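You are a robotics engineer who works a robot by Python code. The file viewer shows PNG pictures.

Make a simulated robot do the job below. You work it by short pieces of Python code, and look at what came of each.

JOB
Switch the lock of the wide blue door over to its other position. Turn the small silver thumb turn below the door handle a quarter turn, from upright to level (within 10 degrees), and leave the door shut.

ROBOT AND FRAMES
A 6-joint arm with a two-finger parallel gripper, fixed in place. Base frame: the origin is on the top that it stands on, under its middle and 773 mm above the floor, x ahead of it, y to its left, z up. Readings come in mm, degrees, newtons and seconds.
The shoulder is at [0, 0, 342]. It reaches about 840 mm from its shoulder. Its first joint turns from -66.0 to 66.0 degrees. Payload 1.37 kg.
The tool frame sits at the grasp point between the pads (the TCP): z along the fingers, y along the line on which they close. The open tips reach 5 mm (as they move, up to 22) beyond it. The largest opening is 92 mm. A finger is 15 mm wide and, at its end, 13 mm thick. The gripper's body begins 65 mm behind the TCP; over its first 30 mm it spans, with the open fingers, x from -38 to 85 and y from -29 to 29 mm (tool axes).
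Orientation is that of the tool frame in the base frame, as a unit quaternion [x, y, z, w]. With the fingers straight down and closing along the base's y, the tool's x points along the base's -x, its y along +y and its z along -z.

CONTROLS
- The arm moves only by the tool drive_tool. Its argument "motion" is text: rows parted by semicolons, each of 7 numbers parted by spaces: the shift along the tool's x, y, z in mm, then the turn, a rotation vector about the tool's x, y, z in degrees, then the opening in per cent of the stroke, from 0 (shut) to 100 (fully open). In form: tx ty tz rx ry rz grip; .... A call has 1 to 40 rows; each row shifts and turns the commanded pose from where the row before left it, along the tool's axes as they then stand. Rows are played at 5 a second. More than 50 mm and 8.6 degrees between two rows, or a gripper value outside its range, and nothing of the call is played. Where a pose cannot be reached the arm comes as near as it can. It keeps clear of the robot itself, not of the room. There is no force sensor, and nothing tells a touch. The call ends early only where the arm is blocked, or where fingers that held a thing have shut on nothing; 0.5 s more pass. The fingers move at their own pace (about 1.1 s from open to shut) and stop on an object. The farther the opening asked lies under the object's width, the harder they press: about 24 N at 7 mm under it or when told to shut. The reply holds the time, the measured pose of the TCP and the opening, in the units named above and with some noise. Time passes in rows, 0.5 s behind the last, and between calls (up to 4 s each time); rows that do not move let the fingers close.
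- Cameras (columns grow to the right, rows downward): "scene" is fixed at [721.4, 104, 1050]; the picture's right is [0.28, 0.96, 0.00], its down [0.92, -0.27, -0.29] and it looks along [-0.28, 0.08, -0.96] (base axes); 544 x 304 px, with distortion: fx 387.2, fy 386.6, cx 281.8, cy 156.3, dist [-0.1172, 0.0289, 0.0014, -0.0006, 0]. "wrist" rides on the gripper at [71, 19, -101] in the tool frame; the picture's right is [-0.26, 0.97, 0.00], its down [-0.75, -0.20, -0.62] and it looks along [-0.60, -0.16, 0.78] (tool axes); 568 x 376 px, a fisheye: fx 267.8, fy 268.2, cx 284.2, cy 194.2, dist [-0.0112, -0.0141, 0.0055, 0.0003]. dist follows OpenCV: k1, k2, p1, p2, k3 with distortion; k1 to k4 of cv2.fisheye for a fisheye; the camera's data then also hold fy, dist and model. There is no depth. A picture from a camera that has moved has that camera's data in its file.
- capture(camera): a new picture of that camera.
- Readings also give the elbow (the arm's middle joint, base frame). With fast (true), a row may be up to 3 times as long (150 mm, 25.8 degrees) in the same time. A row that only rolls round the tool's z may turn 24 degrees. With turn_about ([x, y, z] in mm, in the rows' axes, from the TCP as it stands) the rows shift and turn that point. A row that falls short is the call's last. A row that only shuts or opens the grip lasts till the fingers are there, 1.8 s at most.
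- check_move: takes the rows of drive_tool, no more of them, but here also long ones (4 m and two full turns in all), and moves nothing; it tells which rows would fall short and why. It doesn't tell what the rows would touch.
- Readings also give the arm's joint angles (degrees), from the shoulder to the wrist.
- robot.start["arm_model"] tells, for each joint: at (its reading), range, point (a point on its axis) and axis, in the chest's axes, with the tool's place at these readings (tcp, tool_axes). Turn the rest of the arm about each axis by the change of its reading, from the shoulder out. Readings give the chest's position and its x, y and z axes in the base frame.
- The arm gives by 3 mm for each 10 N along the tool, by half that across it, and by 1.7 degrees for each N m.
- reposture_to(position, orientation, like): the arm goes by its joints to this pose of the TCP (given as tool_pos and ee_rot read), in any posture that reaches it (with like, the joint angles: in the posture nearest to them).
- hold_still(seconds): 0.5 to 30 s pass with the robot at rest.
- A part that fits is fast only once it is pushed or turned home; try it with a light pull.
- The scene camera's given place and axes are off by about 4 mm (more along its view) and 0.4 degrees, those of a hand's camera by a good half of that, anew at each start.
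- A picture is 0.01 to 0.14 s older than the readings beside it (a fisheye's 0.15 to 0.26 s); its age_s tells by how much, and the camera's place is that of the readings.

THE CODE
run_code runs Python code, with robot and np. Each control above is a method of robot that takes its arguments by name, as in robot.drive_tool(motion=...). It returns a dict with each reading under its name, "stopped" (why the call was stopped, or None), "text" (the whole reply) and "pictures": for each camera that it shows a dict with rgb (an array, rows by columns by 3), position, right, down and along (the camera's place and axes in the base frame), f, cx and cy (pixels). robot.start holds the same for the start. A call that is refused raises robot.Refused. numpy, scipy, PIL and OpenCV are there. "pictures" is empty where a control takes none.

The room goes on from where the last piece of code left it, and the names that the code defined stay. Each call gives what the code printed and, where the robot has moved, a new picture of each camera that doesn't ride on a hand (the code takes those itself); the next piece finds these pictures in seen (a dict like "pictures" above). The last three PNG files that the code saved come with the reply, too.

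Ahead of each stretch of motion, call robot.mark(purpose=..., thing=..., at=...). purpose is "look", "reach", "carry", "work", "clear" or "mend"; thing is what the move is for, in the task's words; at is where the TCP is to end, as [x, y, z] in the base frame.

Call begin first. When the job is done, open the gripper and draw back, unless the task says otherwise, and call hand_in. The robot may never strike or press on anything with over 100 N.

Request:
begin()

```text
The code runs in /workdir/runs/start0.
clock: 0.0
tool_pos: [387.3, -71.9, 386.3]
ee_rot: [0.0, 1.0, 0.0, 0.0]
finger_gap: 92.1
joint angles: [10.5, 15.9, 0.0, 100.5, 0.0, 63.6, -10.6]
elbow: [125.8, -22.1, 677.1]
chest position: [0.9, 0.3, 342.7]
chest axes: [[1.0, 0.0002, 0.0], [-0.0002, 1.0, 0.0], [0.0, 0.0, 1.0]]
at 0 s; pictures: scene
```

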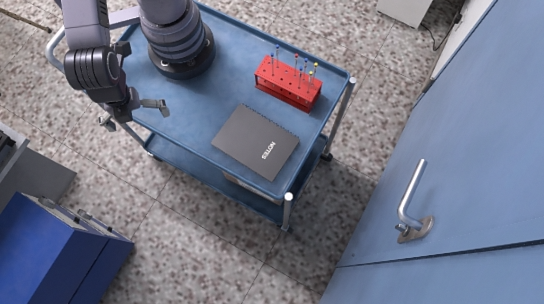

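```python
from PIL import Image
import cv2
s=robot.start
for k,v in s.items():
    if k!='pictures': print(k,v)
p=s['pictures']
for k,v in p.items():
    print(k,{a:b for a,b in v.items() if a!='rgb'})
sc=robot.capture(camera='scene')['pictures']['scene']
w=robot.capture(camera='wrist')['pictures']['wrist']
print({a:b for a,b in w.items() if a!='rgb'})
Image.fromarray(sc['rgb']).resize((1632,912),Image.LANCZOS).save('scene.png')
Image.fromarray(sc['rgb'][140:270,370:470]).resize((800,1040),Image.BICUBIC).save('scene_z.png')
Image.fromarray(w['rgb']).resize((1136,752),Image.LANCZOS).save('wrist.png')
```

```text
stopped None
text clock: 0.0
tool_pos: [387.3, -71.9, 386.3]
ee_rot: [0.0, 1.0, 0.0, 0.0]
finger_gap: 92.1
joint angles: [10.5, 15.9, 0.0, 100.5, 0.0, 63.6, -10.6]
elbow: [125.8, -22.1, 677.1]
chest position: [0.9, 0.3, 342.7]
chest axes: [[1.0, 0.0002, 0.0], [-0.0002, 1.0, 0.0], [0.0, 0.0, 1.0]]
clock 0.0
tool_pos [387.3, -71.9, 386.3]
ee_rot [0.0, 1.0, 0.0, 0.0]
finger_gap 92.1
joint angles [10.5, 15.9, 0.0, 100.5, 0.0, 63.6, -10.6]
elbow [125.8, -22.1, 677.1]
chest position [0.9, 0.3, 342.7]
chest axes [[1.0, 0.0002, 0.0], [-0.0002, 1.0, 0.0], [0.0, 0.0, 1.0]]
arm_model {'at': [10.54, 15.88, 0.0, 100.52, 0.01, 63.6, -10.57], 'range': [[-64.0, 64.0], [-84.0, 118.0], [0.0, 0.0], [2.0, 147.0], [-164.0, 164.0], [-115.0, 115.0], [-172.0, 172.0]], 'point': [[0.0, 0.0, -122.0], [0.0, 0.0, 0.0], [28.9, -5.4, 103.4], [125.2, -23.3, 336.4], [217.9, -40.5, 323.6], [386.5, -71.9, 238.5], [386.5, -71.9, 170.5]], 'axis': [[0.0, 0.0, -1.0], [0.1829, 0.9831, 0.0], [0.0, 0.0, 0.0], [0.1829, 0.9831, 0.0], [0.8806, -0.1638, -0.4446], [0.183, 0.9831, 0.0001], [-0.0001, 0.0001, -1.0]], 'slides': [False, False, False, False, False, False, False], 'tcp': [386.5, -71.9, 44.5], 'tool_axes':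 [[-1.0, -0.0004, 0.0001], [-0.0004, 1.0, 0.0001], [-0.0001, 0.0001, -1.0]]}
scene {'position': array([ 721.4,  104. , 1050. ]), 'right': array([0.279 , 0.9603, 0.    ]), 'down': array([ 0.9198, -0.2673, -0.2874]), 'along': array([-0.276 ,  0.0802, -0.9578]), 'f': 387.2, 'cx': 281.8, 'cy': 156.3, 'fy': 386.6, 'dist': array([-0.1172,  0.0289,  0.0014, -0.0006,  0.    ]), 'model': 'radial', 'age_s': 0.023}
wrist {'position': array([315.5, -51.7, 489.1]), 'right': array([2.62e-01, 9.65e-01, 3.00e-04]), 'down': array([ 0.7534, -0.2047,  0.6249]), 'along': array([ 0.6031, -0.1635, -0.7808]), 'f': 267.8, 'cx': 284.2, 'cy': 194.2, 'fy': 268.2, 'dist': array([-0.0112, -0.0141,  0.0055,  0.0003]), 'model': 'fisheye', 'age_s': 0.154}
{'position': array([315.5, -51.7, 489.1]), 'right': array([2.62e-01, 9.65e-01, 3.00e-04]), 'down': array([ 0.7534, -0.2047,  0.6249]), 'along': array([ 0.6031, -0.1635, -0.7808]), 'f': 267.8, 'cx': 284.2, 'cy': 194.2, 'fy': 268.2, 'dist': array([-0.0112, -0.0141,  0.0055,  0.0003]), 'model': 'fisheye', 'age_s': 0.154}
at 0 s; pictures: scene.png, scene_z.png, wrist.png
```

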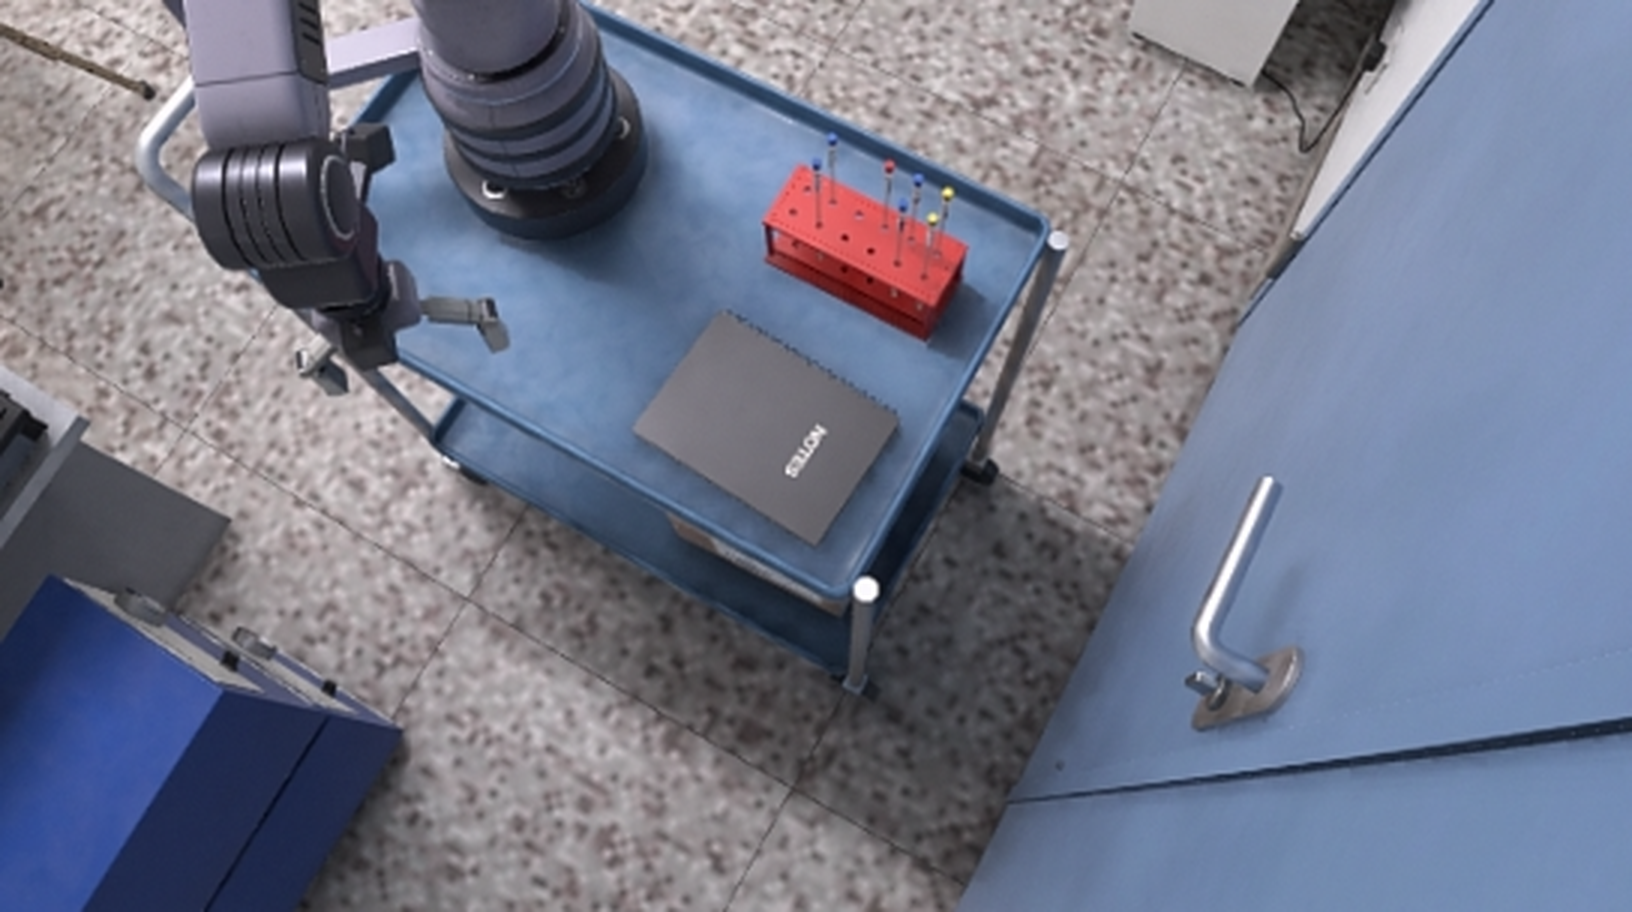

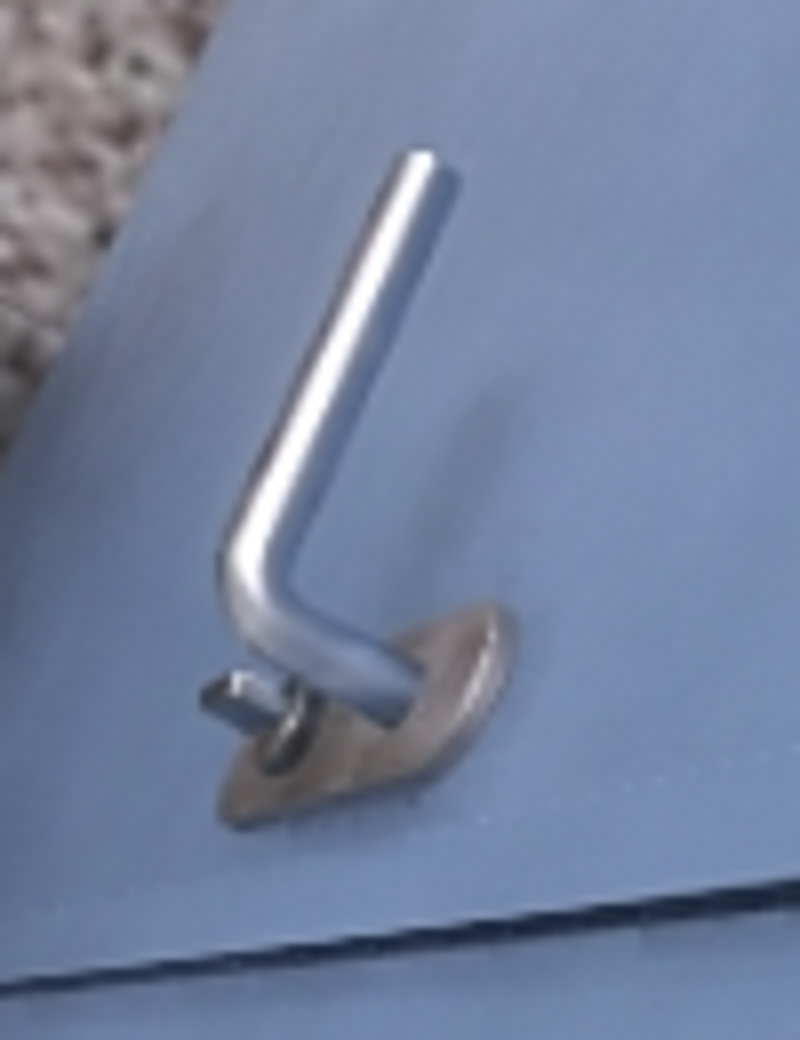

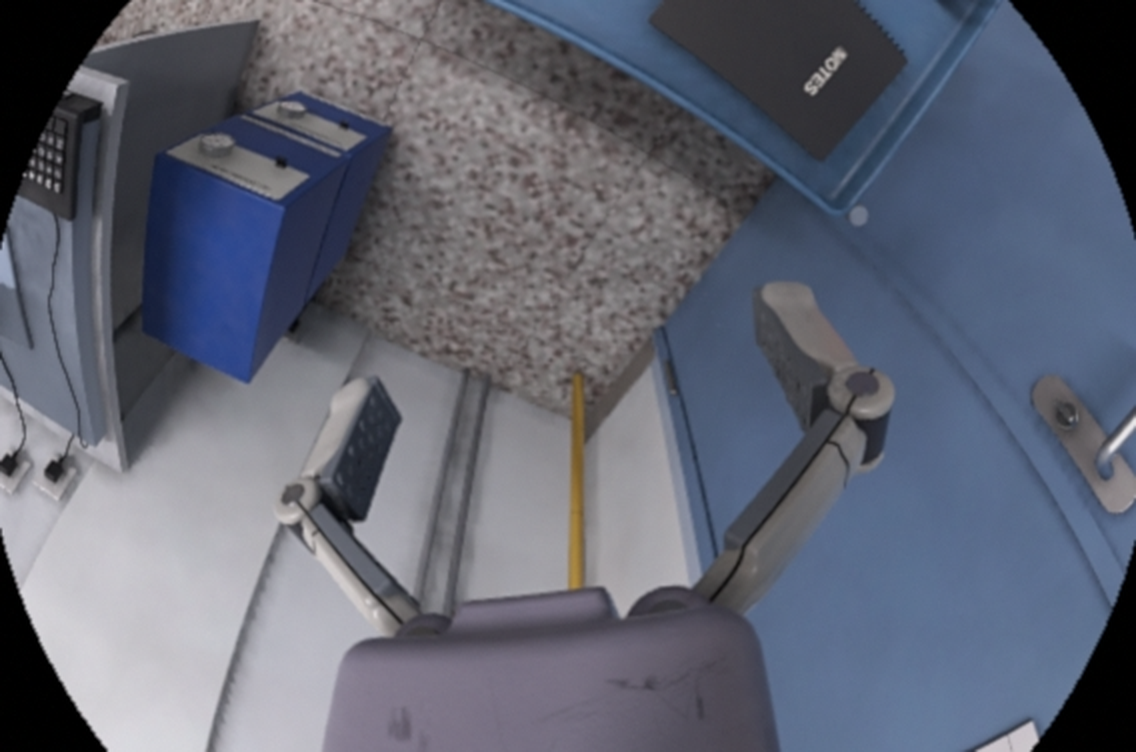

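```python
from scipy.spatial.transform import Rotation as Rot
np.set_printoptions(precision=2,suppress=True)
def K(c): return np.array([[c['f'],0,c['cx']],[0,c['fy'],c['cy']],[0,0,1.]])
def Rc(c): return np.stack([c['right'],c['down'],c['along']],1)
def ray(c,u,v):
    pt=np.array([[[u,v]]],float)
    if c['model']=='fisheye': n=cv2.fisheye.undistortPoints(pt,K(c),np.array(c['dist'],float))[0,0]
    else: n=cv2.undistortPointsIter(pt,K(c),np.array(c['dist'],float),None,None,(3,100,1e-9))[0,0]
    d=Rc(c)@np.array([n[0],n[1],1.]); return np.array(c['position'],float),d/np.linalg.norm(d)
def proj(c,P):
    P=np.atleast_2d(P).astype(float); q=(P-c['position'])@Rc(c)
    if c['model']=='fisheye': r=cv2.fisheye.projectPoints(q[None],np.zeros(3),np.zeros(3),K(c),np.array(c['dist'],float))[0]
    else: r=cv2.projectPoints(q,np.zeros(3),np.zeros(3),K(c),np.array(c['dist'],float))[0]
    return r.reshape(-1,2)
def tri(rays):
    A=np.zeros((3,3));b=np.zeros(3)
    for o,d in rays:
        M=np.eye(3)-np.outer(d,d);A+=M;b+=M@o
    P=np.linalg.solve(A,b)
    return P,[np.linalg.norm(np.cross(P-o,d)) for o,d in rays]
def onz(c,u,v,z):
    o,d=ray(c,u,v); return o+d*(z-o[2])/d[2]
def crop(c,u0,v0,u1,v1,k,name):
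    im=Image.fromarray(c['rgb'][v0:v1,u0:u1]).resize(((u1-u0)*k,(v1-v0)*k),Image.BICUBIC); im.save(name); return im
sc0=sc;w0=w
crop(w,490,170,568,270,10,'wz.png')
# thumb turn
print(tri([ray(sc,370+285/8-.5,140+725/8-.5),ray(w,1066/2-.5,415/2-.5)]))
print('handle root',tri([ray(sc,370+400/8-.5,140+695/8-.5),ray(w,1104/2-.5,468/2-.5)]))
# door bottom line
for u,v in [(960,905),(1008,800),(1120,570),(1240,325)]:
    print(onz(sc,u/3-.5,v/3-.5,-773+5))
for u,v in [(664,325),(720,250),(775,180)]:
    print(onz(w,u/2-.5,v/2-.5,-773+5))
```

```text
(array([712.23, 391.18, 203.4 ]), [np.float64(4.675968737637205), np.float64(4.67596873763725)])
handle root (array([714.86, 394.67, 283.02]), [np.float64(3.8952897913899087), np.float64(3.895289791389906)])
[ 894.98  229.33 -768.  ]
[ 769.15  345.43 -768.  ]
[ 480.12  630.52 -768.  ]
[ 134.45  981.6  -768.  ]
[1134.34   -0.87 -768.  ]
[ 941.95  184.18 -768.  ]
[ 776.4   354.82 -768.  ]
at 0 s; pictures: wz.png
```

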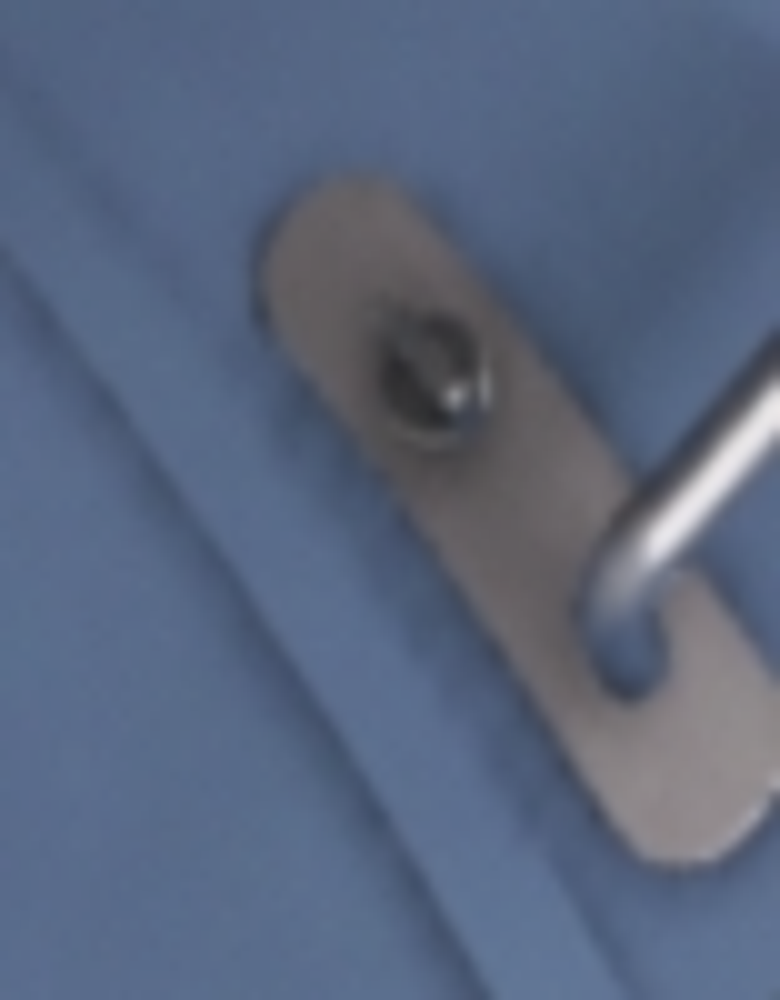

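```python
from scipy.spatial.transform import Slerp
ang=np.radians(45.2); n=np.array([np.cos(ang),np.sin(ang),0]); up=np.array([0,0,1.]); left=np.cross(up,n)
T=np.array([712.2,391.2,203.4])
def frame(n):
    x=-up; y=np.cross(n,x); return Rot.from_matrix(np.stack([x,y,n],1))
Rg=frame(n)
def rows(p,R,poses):
    out=[]
    for q,S,g in poses:
        t=R.inv().apply(q-p); r=(R.inv()*S).as_rotvec(degrees=True)
        out.append(' '.join('%.3f'%a for a in [*t,*r,g])); p,R=q,S
    return '; '.join(out)
p0=np.array(s['tool_pos']);R0=Rot.from_quat(s['ee_rot'])
pre=T-130*n
N=22
sl=Slerp([0,1],Rot.concatenate([R0,Rg]))
c1=pre-70*n
path=[]
for i in range(1,N+1):
    t=i/N; u=t*t*(3-2*t)
    u=0.7*u+0.3*t
    q=(1-u)**2*p0+2*u*(1-u)*(pre-140*n+30*up)+u*u*pre
    path.append((q,sl(u),100+(45-100)*u))
m=rows(p0,R0,path)
A=np.array([[float(x) for x in r.split()] for r in m.split(';')])
print(np.linalg.norm(A[:,:3],axis=1),np.linalg.norm(A[:,3:6],axis=1))
print(robot.check_move(motion=m)['text'])
for sg in (1,-1):
    print(robot.check_move(motion=m+'; 0 0 110 0 0 0 45; 0 0 0 0 0 %d 0'%(sg*95))['text'])
am=s['arm_model']
def fk(q):
    R=Rot.identity();t=np.zeros(3);pts=[]
    for i in range(7):
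        a=np.array(am['axis'][i]);pt=np.array(am['point'][i])
        pts.append(R.apply(pt)+t)
        if np.linalg.norm(a)<.5: continue
        Ri=Rot.from_rotvec(a/np.linalg.norm(a)*np.radians(q[i]-am['at'][i]))
        ti=pt-Ri.apply(pt); t=R.apply(ti)+t; R=R*Ri
    ch=np.array(s['chest position'])
    return R.apply(am['tcp'])+t+ch,R*Rot.from_matrix(np.array(am['tool_axes']).T),np.array(pts)+ch
from scipy.optimize import least_squares
def ik(p,R,q0):
    def f(q):
        a,b,_=fk(q); return np.r_[a-p,(b.inv()*R).as_rotvec()*300,q[2]]
    return least_squares(f,q0).x
q=np.array(am['at'])
for pp,RR,g in path+[(T-30*n,Rg,0)]:
    q=ik(pp,RR,q); print(pp,q,fk(q)[2][5])
```

```text
[12.05 17.14 21.47 25.02 27.78 29.77 31.02 31.59 31.53 30.92 29.82 28.32
 26.51 24.44 22.2  19.84 17.42 14.97 12.53 10.08  7.64  5.16] [1.76 2.53 3.23 3.86 4.4  4.87 5.25 5.56 5.8  5.95 6.03 6.03 5.95 5.8
 5.56 5.25 4.87 4.4  3.86 3.23 2.53 1.76]
every row is in reach
every row is in reach
would fall short: row 24 (row 24: joint 6 at its end (1 is at the shoulder); short by 2.0 mm and 72.0 degrees; another posture of the arm reaches the last pose)
[392.09 -62.27 380.88] [  9.52  15.99   0.   101.74   1.01  60.88 -10.63] [386.96 -64.41 574.8 ]
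[398.97 -48.56 373.21] [  8.01  16.18   0.   103.22   2.49  57.19 -10.83] [386.51 -53.92 566.73]
[407.67 -31.41 363.65] [  6.13  16.56   0.   104.99   4.44  52.44 -11.35] [385.97 -41.03 556.19]
[417.94 -11.45 352.61] [  3.97  17.23   0.   106.9    6.97  46.73 -12.43] [385.42 -26.34 543.28]
[429.52  10.68 340.46] [  1.61  18.26   0.   108.82  10.32  40.21 -14.45] [384.98 -10.48 528.09]
[442.17  34.36 327.6 ] [ -0.85  19.72   0.   110.62  15.09  33.06 -18.1 ] [384.8    5.99 510.74]
[455.63  58.99 314.39] [ -3.32  21.67  -0.   112.18  22.64  25.61 -24.83] [385.09  22.59 491.4 ]
[469.66  84.01 301.15] [ -5.72  24.14   0.   113.36  36.4   18.53 -38.12] [386.04  38.88 470.29]
[484.03 108.9  288.2 ] [ -7.98  27.11   0.   114.04  63.67  13.46 -65.29] [387.89  54.54 447.69]
[498.53 133.22 275.79] [ -10.03   30.52   -0.    114.13  102.6    13.48 -104.49] [390.81  69.32 423.94]
[512.95 156.57 264.12] [ -11.85   34.29    0.    113.56  128.94   18.43 -131.46] [394.96  83.05 399.44]
[527.1  178.63 253.39] [ -13.41   38.31    0.    112.31  141.54   25.18 -145.03] [400.43  95.64 374.63]
[540.8  199.15 243.69] [ -14.71   42.45   -0.    110.36  147.69   32.12 -152.42] [407.2  107.05 350.01]
[553.9  217.91 235.11] [ -15.76   46.6     0.    107.79  150.77   38.64 -156.95] [415.18 117.28 326.04]
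[566.23 234.81 227.68] [ -16.58   50.65   -0.    104.67  152.21   44.49 -159.97] [424.19 126.38 303.21]
[577.66 249.74 221.38] [ -17.19   54.52    0.    101.14  152.71   49.56 -162.09] [433.92 134.37 281.92]
[588.06 262.7  216.17] [ -17.64   58.12   -0.     97.35  152.63   53.83 -163.59] [444.02 141.32 262.57]
[597.32 273.7  211.97] [ -17.96   61.41   -0.     93.47  152.22   57.31 -164.65] [454.05 147.25 245.45]
[605.31 282.77 208.7 ] [ -18.17   64.32    0.     89.69  151.66   60.08 -165.36] [463.53 152.21 230.81]
[611.93 289.97 206.25] [ -18.3    66.79    0.     86.24  151.06   62.17 -165.81] [471.98 156.21 218.83]
[617.07 295.36 204.51] [ -18.38   68.75   -0.     83.34  150.52   63.68 -166.06] [478.92 159.25 209.65]
[620.6  298.96 203.4 ] [ -18.43   70.12    0.     81.22  150.11   64.64 -166.18] [483.89 161.31 203.4 ]
[691.06 369.91 203.4 ] [ -22.73   83.52   -0.     44.51  146.14   43.28 -153.97] [554.35 232.26 203.4 ]
at 0 s; pictures: scene
```

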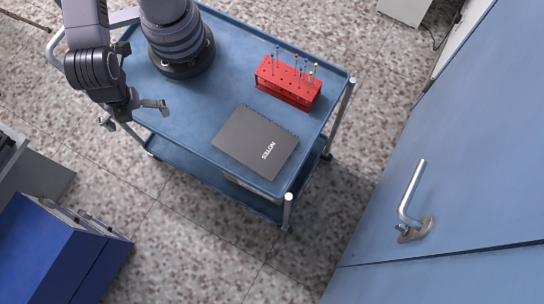

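```python
qpre=ik(pre,Rg,np.array([-18,70,0,81,-30,-64,14.]));print(qpre)
for t in np.linspace(0,1,11):
    q=np.array(am['at'])*(1-t)+qpre*t
    a,b,pts=fk(q); print(a,'to door',round(785-a@n),'cam',a+b.apply([85,19,-101]),'wrist',pts[5],'elbow',pts[3])
print(onz(sc,867/3,590/3,20),onz(sc,932/3,218/3,120),onz(sc,816/3,165/3,120))
```

```text
[-18.43  70.12  -0.    81.24 -29.89 -64.67  13.82]
[387.4 -71.6 387.2] to door 563 cam [302.4  -52.64 488.21] wrist [387.4 -71.6 581.2] elbow [126.1 -23.  679.1]
[445.32 -67.23 360.37] to door 519 cam [345.05 -45.71 445.64] wrist [415.09 -55.26 551.63] elbow [158.07 -20.79 665.55]
[500.86 -53.67 336.33] to door 470 cam [387.25 -34.41 403.48] wrist [439.67 -36.11 519.59] elbow [188.64 -15.29 649.12]
[551.89 -30.32 314.79] to door 418 cam [427.88 -17.78 362.23] wrist [460.69 -14.52 485.29] elbow [217.3   -6.69 629.94]
[596.11   2.64 295.36] to door 363 cam [465.49   4.86 322.21] wrist [477.76   9.05 448.95] elbow [243.56   4.74 608.18]
[631.22  44.25 277.63] to door 309 cam [498.4   33.76 283.67] wrist [490.54  34.1  410.83] elbow [266.98  18.65 584.05]
[655.2   92.73 261.2 ] to door 258 cam [524.83  68.61 246.78] wrist [498.77  60.08 371.19] elbow [287.18  34.66 557.76]
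[666.53 145.59 245.75] to door 212 cam [543.04 108.5  211.66] wrist [502.27  86.4  330.32] elbow [303.84  52.3  529.54]
[664.36 199.8  231.05] to door 175 cam [551.55 151.91 178.46] wrist [500.95 112.45 288.52] elbow [316.71  71.11 499.64]
[648.74 252.03 216.97] to door 149 cam [549.33 196.78 147.32] wrist [494.79 137.63 246.1 ] elbow [325.63  90.57 468.34]
[620.6  298.96 203.4 ] to door 136 cam [535.95 240.68 118.4 ] wrist [483.89 161.31 203.38] elbow [330.49 110.15 435.92]
[539.27 177.14  20.  ] [248.21 322.75 120.  ] [166.26 237.32 120.  ]
at 0 s; pictures: none, as the robot has not moved
```

```python
robot.mark(purpose='reach',thing='small silver thumb turn',at=[float(x) for x in pre])
r=robot.reposture_to(position=[float(x) for x in pre],orientation=[float(x) for x in Rg.as_quat()],like=[float(x) for x in qpre*np.array([1,1,0,1,1,1,1])])
print(r['text'])
r1=robot.capture(camera='wrist');w1=r1['pictures']['wrist'];print(r1['text'])
sc1=robot.capture(camera='scene')['pictures']['scene']
Image.fromarray(w1['rgb']).resize((1136,752),Image.LANCZOS).save('wrist.png')
print(proj(w1,T))
u,v=proj(w1,T)[0].astype(int)
crop(w1,u-50,v-50,u+50,v+50,10,'wz.png');print(u-50,v-50)
```

```text
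clock: 3.4
tool_pos: [620.5, 298.7, 204.3]
ee_rot: [-0.273, 0.653, 0.27, 0.653]
finger_gap: 92.1
joint angles: [-18.5, 70.0, 0.0, 81.2, -29.8, -64.4, 13.7]
elbow: [329.7, 109.7, 435.4]
chest position: [0.9, 0.3, 342.7]
chest axes: [[1.0, 0.0, 0.0], [0.0, 1.0, 0.0], [0.0, 0.0, 1.0]]
taken
[[283.17  96.06]]
233 46
at 3 s; pictures: scene, wrist.png, wz.png
```

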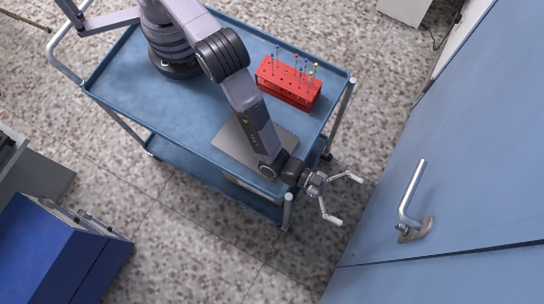

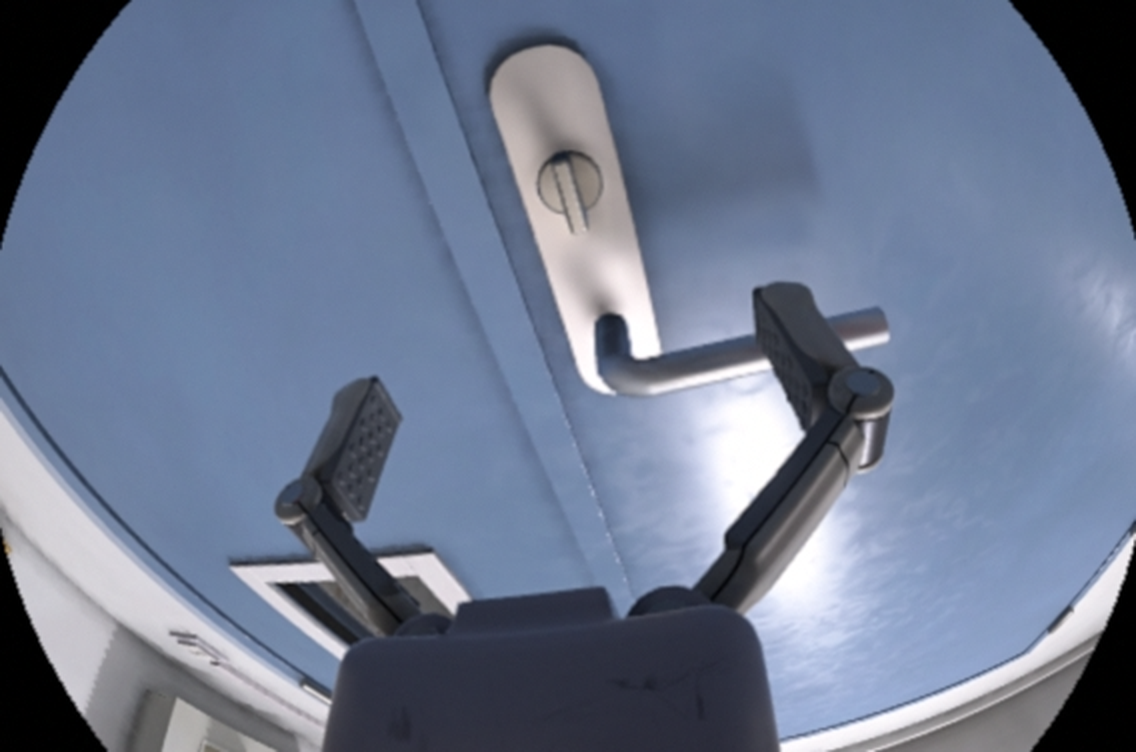

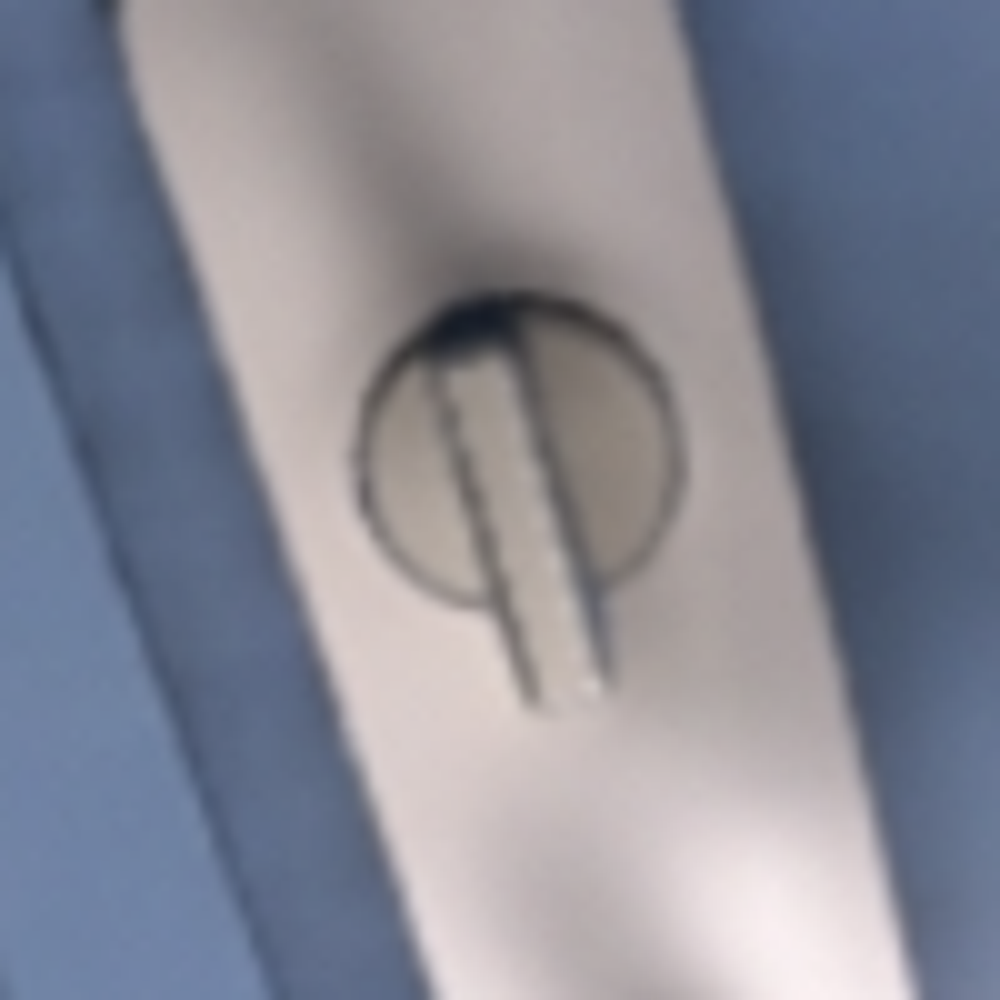

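```python
B=np.stack([n,left,up],1)
def D(P): return (np.array(P)-T)@B
def z1(x,y): return ray(w1,233+x/10-.5,46+y/10-.5)
def zs(x,y): return ray(sc0,370+x/8-.5,140+y/8-.5)
def z0(x,y): return ray(w0,490+x/10-.5,170+y/10-.5)
for nm,rs in dict(collar=[z1(522,458),zs(280,722)],collar3=[z1(522,458),zs(280,722),z0(435,378)],
   wingtop=[z1(572,700),zs(236,682)],wingbot=[z1(475,355),zs(205,698)],
   root=[ray(w1,611/2-.5,328/2-.5),zs(400,695)],
   leverend=[ray(w1,886/2-.5,324/2-.5),zs(428,162)]).items():
    P,e=tri(rs);print(nm,P,D(P),np.round(e,1))
# rectified views on door plane
def rect(c,depth,half=110,k=4,cz=30):
    a=np.arange(-half,half,1/k); L,U=np.meshgrid(-a,cz-a)
    P=T+depth*n+L.reshape(-1,1)*left+U.reshape(-1,1)*up
    uv=proj(c,P).astype(np.float32).reshape(len(a),len(a),2)
    return cv2.remap(c['rgb'],uv[...,0],uv[...,1],cv2.INTER_CUBIC)
def avg(cam,N=6):
    cs=[robot.capture(camera=cam)['pictures'][cam] for _ in range(N)]
    c=dict(cs[0]);c['rgb']=np.mean([x['rgb'] for x in cs],0).round().astype(np.uint8)
    for k in ('position','right','down','along'): c[k]=np.mean([x[k] for x in cs],0)
    return c
sc1=avg('scene');w1=avg('wrist')
Image.fromarray(np.hstack([rect(w1,3,k=3),rect(sc1,3,k=3)])).save('rect.png')
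crop(sc1,388,208,440,250,20,'scene_z.png')
```

```text
collar [711.94 390.35 198.45] [-0.79 -0.42 -4.95] [3. 3.]
collar3 [711.88 392.58 201.62] [ 0.76  1.2  -1.78] [2.3 5.8 5.5]
wingtop [698.44 376.91 214.86] [-19.84  -0.31  11.46] [2.9 2.9]
wingbot [699.14 377.28 183.62] [-19.08  -0.54 -19.78] [3.3 3.3]
root [715.45 394.48 280.26] [ 4.61  0.01 76.86] [2.7 2.7]
leverend [587.93 453.28 277.23] [-43.51 131.93  73.83] [1.2 1.2]
at 3 s; pictures: rect.png, scene_z.png
```

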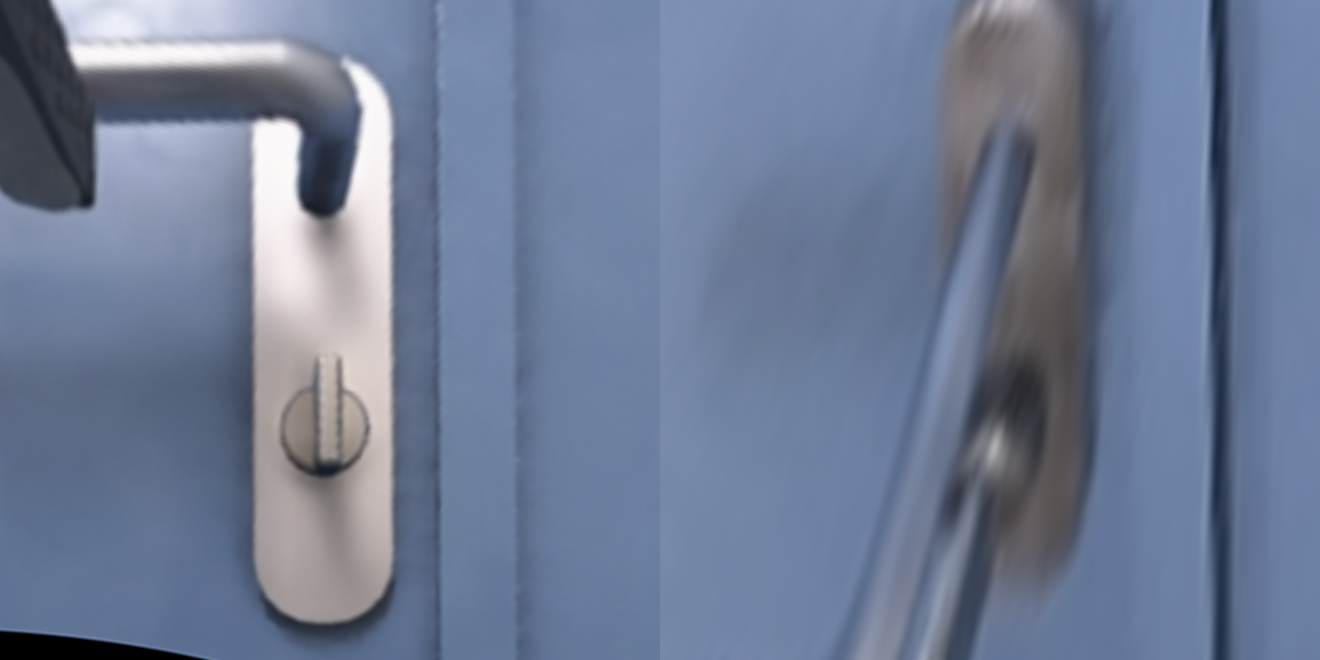

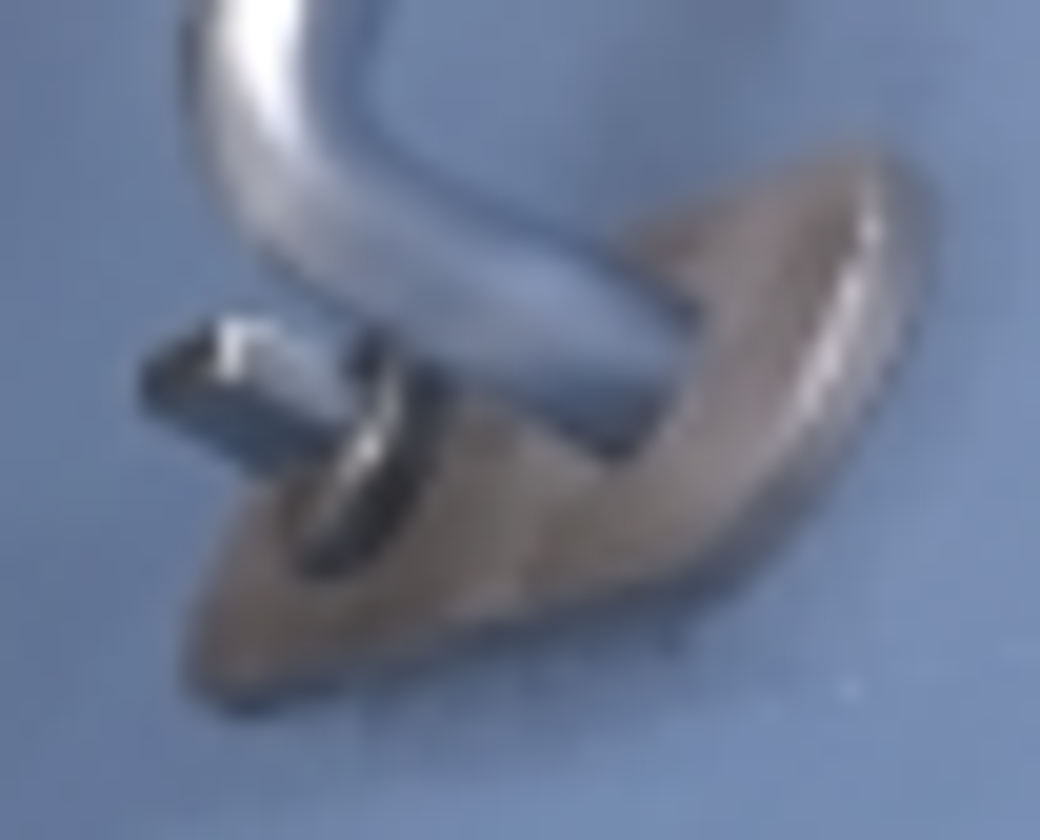

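```python
cp,cR=pre.copy(),Rg
def go(poses,**k):
    global cp,cR
    r=robot.drive_tool(motion=rows(cp,cR,poses),**k)
    cp,cR=poses[-1][0],poses[-1][1]
    print(r['text']);print('stopped',r['stopped'],'door coords',D(r['tool_pos']),'rot',(Rg.inv()*Rot.from_quat(r['ee_rot'])).as_rotvec(degrees=True))
    return r
tgt=T+B@np.array([-56,1.5,-5.0])
robot.mark(purpose='reach',thing='small silver thumb turn',at=[float(x) for x in tgt])
r=go([(pre+(tgt-pre)*u,Rg,g) for u,g in zip([.12,.35,.62,.86,1],[82,62,42,26,26])])
w2=avg('wrist');sc2=avg('scene')
Image.fromarray(w2['rgb']).resize((1136,752),Image.LANCZOS).save('wrist.png')
crop(w2,220,85,350,215,8,'wz.png')
crop(sc2,350,185,440,255,12,'scene_z.png')
```

```text
clock: 4.8
tool_pos: [670.9, 353.5, 198.2]
ee_rot: [-0.273, 0.653, 0.27, 0.653]
finger_gap: 23.4
joint angles: [-22.1, 79.1, 0.0, 56.9, -30.7, -50.3, 20.6]
elbow: [332.8, 134.1, 379.3]
joints allow a turn about the tool's z of: [150.0, -190.0]
chest position: [0.9, 0.3, 342.7]
chest axes: [[1.0, 0.0, 0.0], [0.0, 1.0, 0.0], [0.0, 0.0, 1.0]]
stopped None door coords [-55.85   2.74  -5.2 ] rot [ 0.05  0.09 -0.22]
at 5 s; pictures: scene, wrist.png, wz.png, scene_z.png
```

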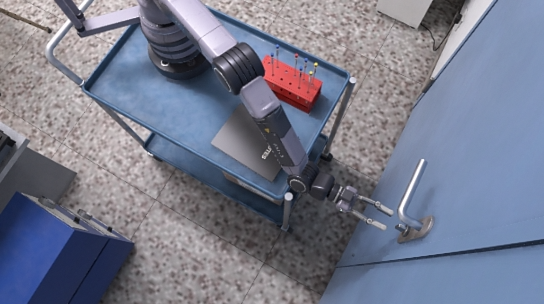

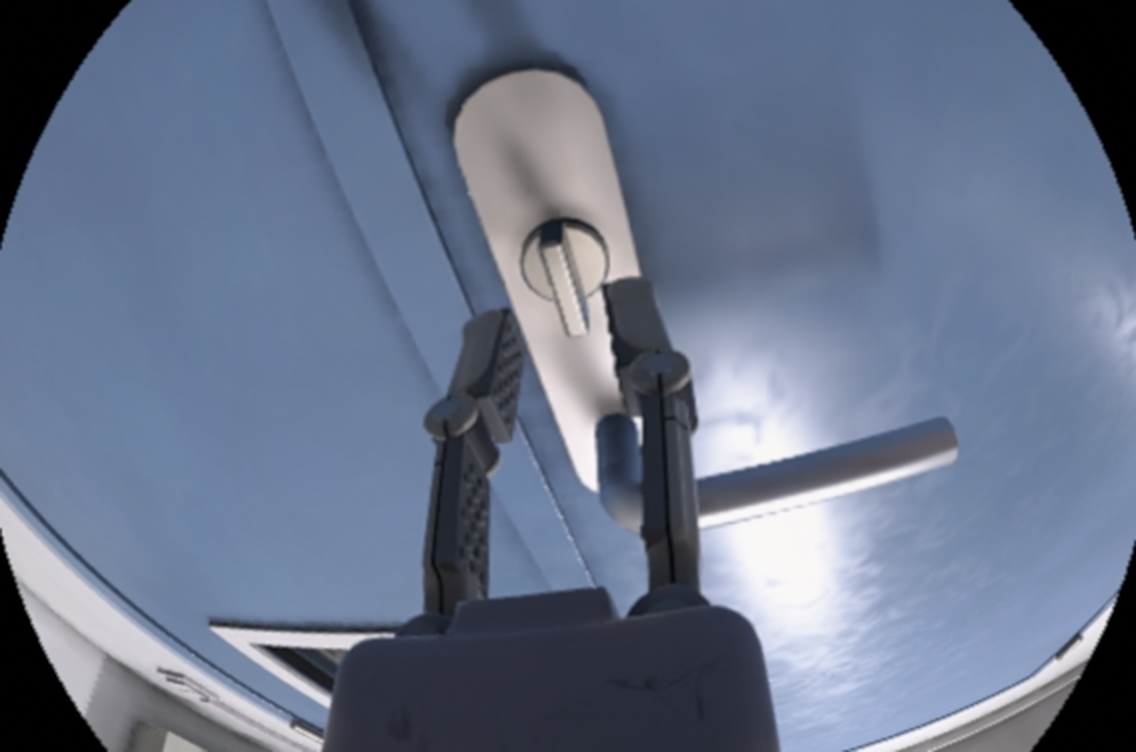

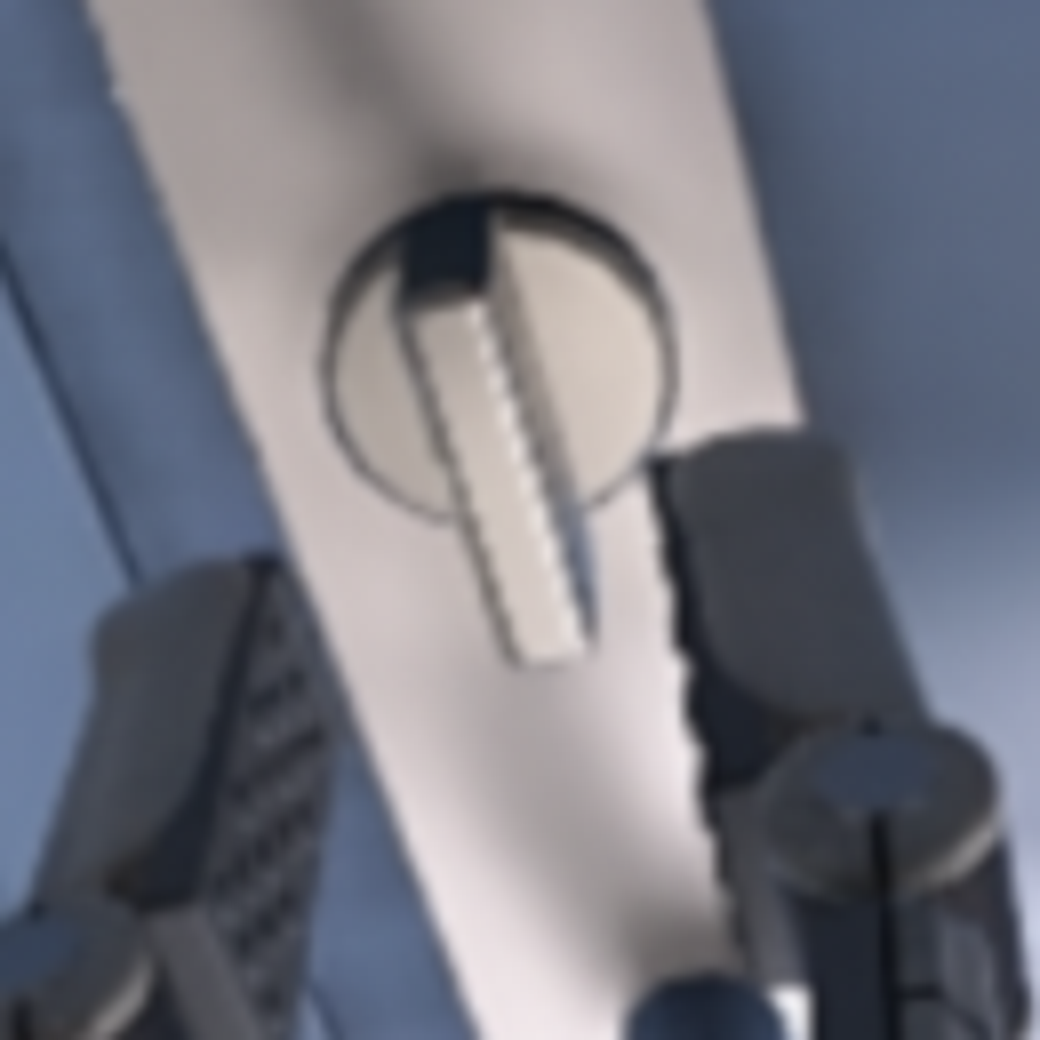

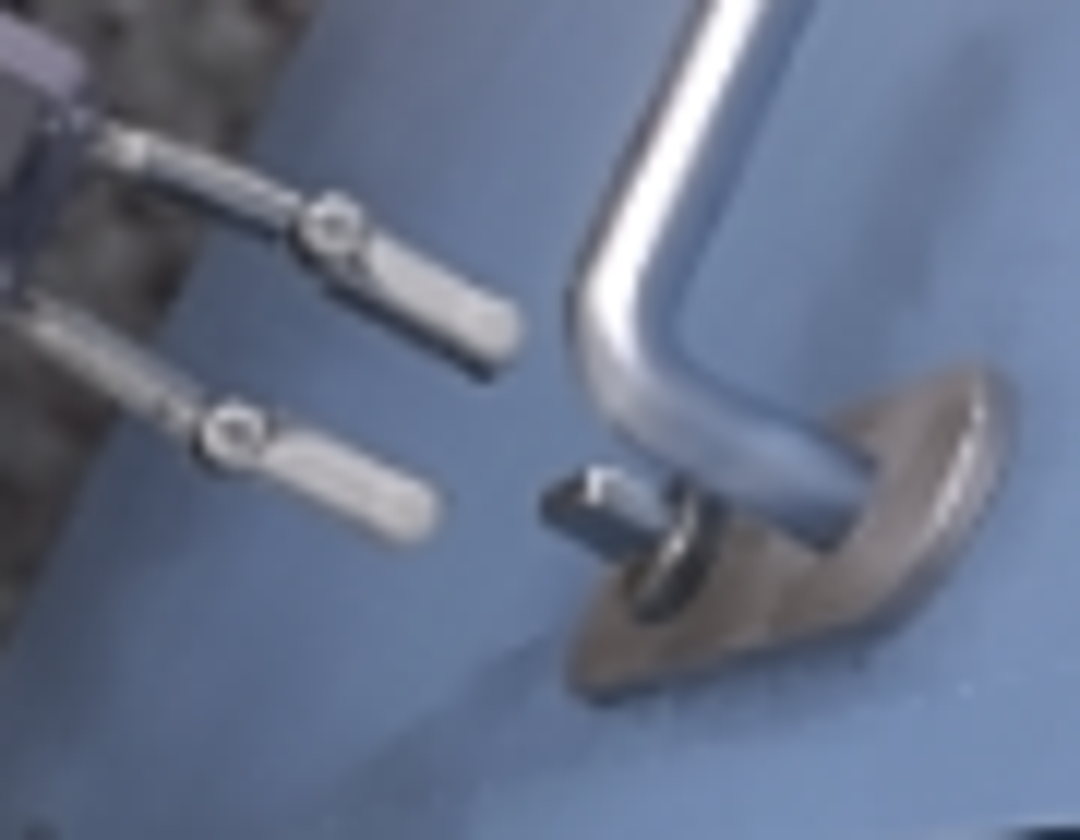

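```python
def z2(x,y): return ray(w2,220+x/8-.5,85+y/8-.5)
def zs2(x,y): return ray(sc2,350+x/12-.5,185+y/12-.5)
for nm,rs in dict(collar_ww=[z1(522,458),z2(500,372)],collar_ws=[z2(500,372),zs2(655,548)],
   wingtop_ww=[z1(570,705),z2(550,660)],wingtop_ws=[z2(550,660),zs2(595,485)],
   wingbot_ww=[z1(475,355),z2(445,300)],wingbot_ws=[z2(445,300),zs2(547,505)],
   tipL_low=[z2(648,460),zs2(490,380)],tipR_low=[z2(277,558),zs2(415,503)],tipR_up=[z2(335,700),zs2(442,497)],
   hingeL=[z2(875,772),zs2(305,232)],hingeR=[ray(w2,450/2-.5,412/2-.5),zs2(212,432)]).items():
    P,e=tri(rs);print(nm,D(P),np.round(e,1))
def onplane(r,ax,val):
    o,d=r; a=B[:,ax]; t=(val-(o-T)@a)/(d@a); return D(o+t*d)
print('tips on z plane',onplane(z2(648,460),2,-5.2-7.5),onplane(z2(277,558),2,-5.2-7.5))
print('tips on depth plane',[onplane(z2(*a),0,-55.85+21.5) for a in [(648,460),(277,558),(335,700)]])
print('scene tips',onplane(zs2(520,340),2,2),onplane(zs2(440,520),2,2),'wing front top',onplane(zs2(590,483),2,11),'collar top',onplane(zs2(675,540),2,10))
print('cam',D(w2['position']),D(w1['position']))
print(D(w2['position']-Rg.apply([71,19,-101])))
# door normal from lever and floor line
a=onplane(zs2(610,270),2,80);b=onplane(ray(sc2,370+422/8-.5,140+160/8-.5),2,80);print(a,b,np.degrees(np.arctan2(b[0]-a[0],b[1]-a[1])))
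def rect2(c,depth,half=30,k=10,cz=-5):
    im=rect(c,depth,half,k,cz).copy()
    for g in range(0,2*half*k,5*k):
        im[g,::4]=(255,0,0);im[::4,g]=(255,0,0)
    im[half*k,:]=(0,255,0);im[:,half*k]=(0,255,0)
    return im
Image.fromarray(np.vstack([np.hstack([rect2(c,-1),rect2(c,-19.5)]) for c in (w1,w2)])).save('rect.png')
```

```text
collar_ww [ 9.61  1.03 -1.47] [0.7 0.7]
collar_ws [-0.73 -1.23 -7.06] [3. 3.]
wingtop_ww [-8.38  0.52 16.86] [0.8 0.8]
wingtop_ws [-19.1   -0.77   9.38] [2.2 2.2]
wingbot_ww [ -9.71   1.17 -17.02] [0.7 0.7]
wingbot_ws [-18.95  -0.6  -21.58] [2.5 2.5]
tipL_low [-39.61  12.94 -16.07] [1.1 1.1]
tipR_low [-41.9  -12.71 -16.77] [3. 3.]
tipR_up [-40.25 -12.5   -4.48] [2.5 2.5]
hingeL [-81.99  22.55 -20.62] [0.7 0.7]
hingeR [-81.02 -19.53 -18.51] [1.9 1.9]
tips on z plane [-33.73  13.64 -12.7 ] [-35.1  -11.64 -12.7 ]
tips on depth plane [array([-34.35,  13.69, -13.02]), array([-34.35, -11.84, -12.31]), array([-34.35, -11.58,  -0.38])]
scene tips [-41.    16.52   2.  ] [-40.42 -20.54   2.  ] wing front top [-20.51  -3.55  11.  ] collar top [-2.19 -5.36 10.  ]
cam [-157.82   22.26  -77.3 ] [-231.58   20.47  -70.7 ]
[-56.82   3.26  -6.3 ]
[-46.72  13.74  80.  ] [-45.72 127.96  80.  ] 0.5018053078961721
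at 5 s; pictures: rect.png
```

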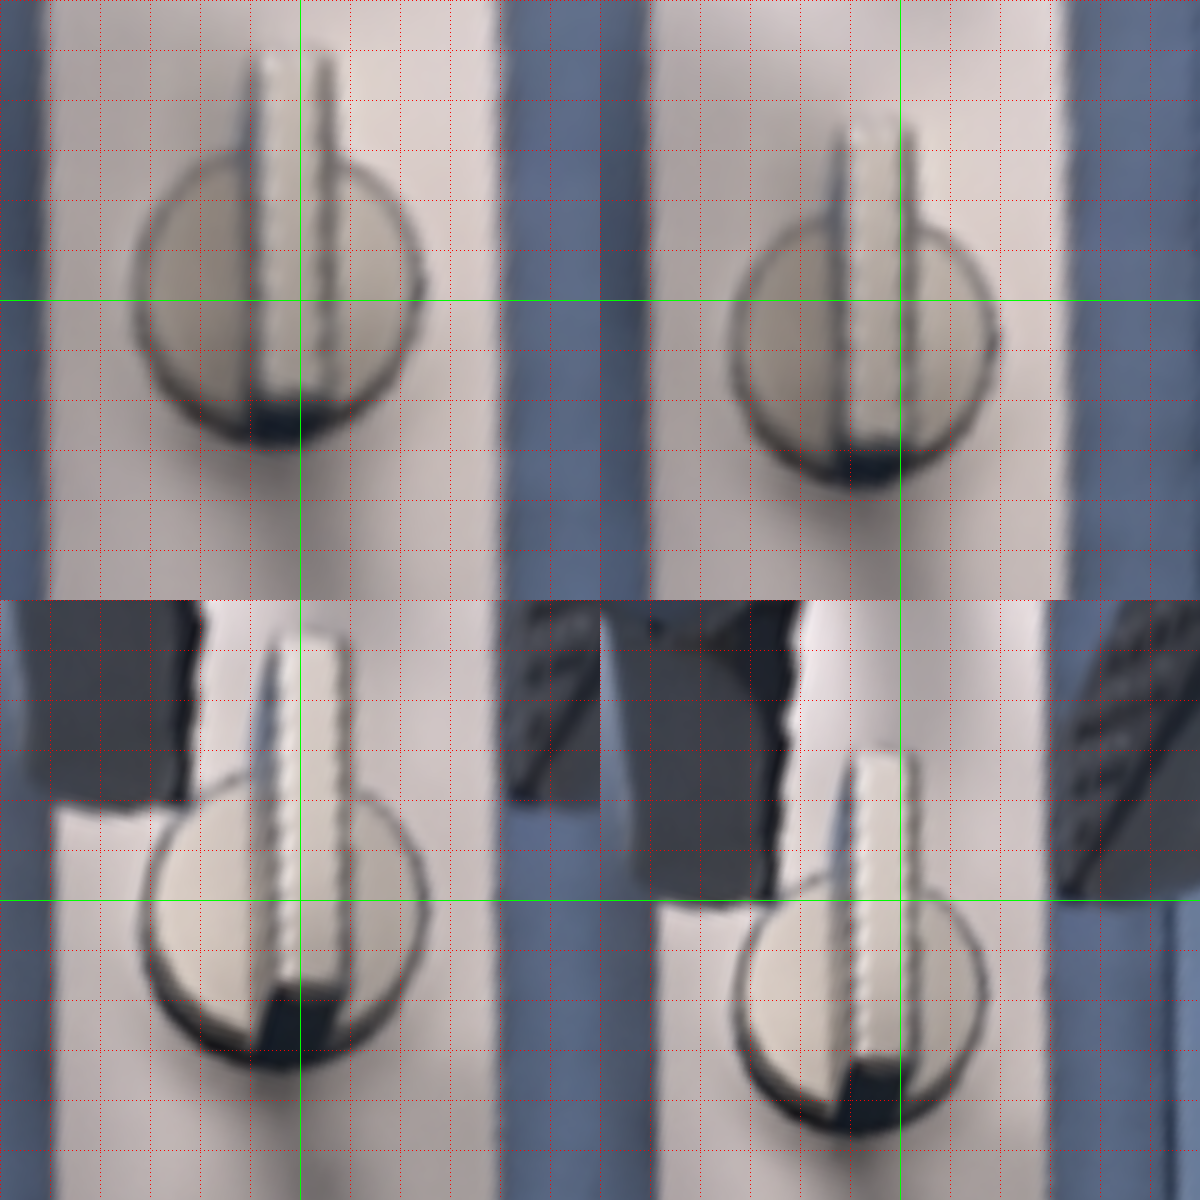

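```python
G=T+B@np.array([-22,1.4,-3.4])
robot.mark(purpose='reach',thing='small silver thumb turn',at=[float(x) for x in G])
a=cp.copy()
r=go([(a+(G-a)*u,Rg,g) for u,g in zip([.3,.65,.9,1,1],[26,26,26,26,0])])
w3=avg('wrist');sc3=avg('scene')
Image.fromarray(w3['rgb']).resize((1136,752),Image.LANCZOS).save('wrist.png')
crop(w3,220,95,350,225,8,'wz.png')
crop(sc3,350,185,440,255,12,'scene_z.png')
```

```text
clock: 6.9
tool_pos: [694.3, 377.9, 200.6]
ee_rot: [-0.272, 0.653, 0.269, 0.653]
finger_gap: 7.9
joint angles: [-23.2, 85.7, 0.0, 39.5, -35.0, -40.7, 27.7]
elbow: [330.7, 141.5, 338.9]
joints allow a turn about the tool's z of: [140.0, -200.0]
chest position: [0.9, 0.3, 342.7]
chest axes: [[1.0, 0.0, 0.0], [0.0, 1.0, 0.0], [0.0, 0.0, 1.0]]
stopped None door coords [-22.05   3.33  -2.8 ] rot [ 0.2   0.09 -0.22]
at 7 s; pictures: scene, wrist.png, wz.png, scene_z.png
```

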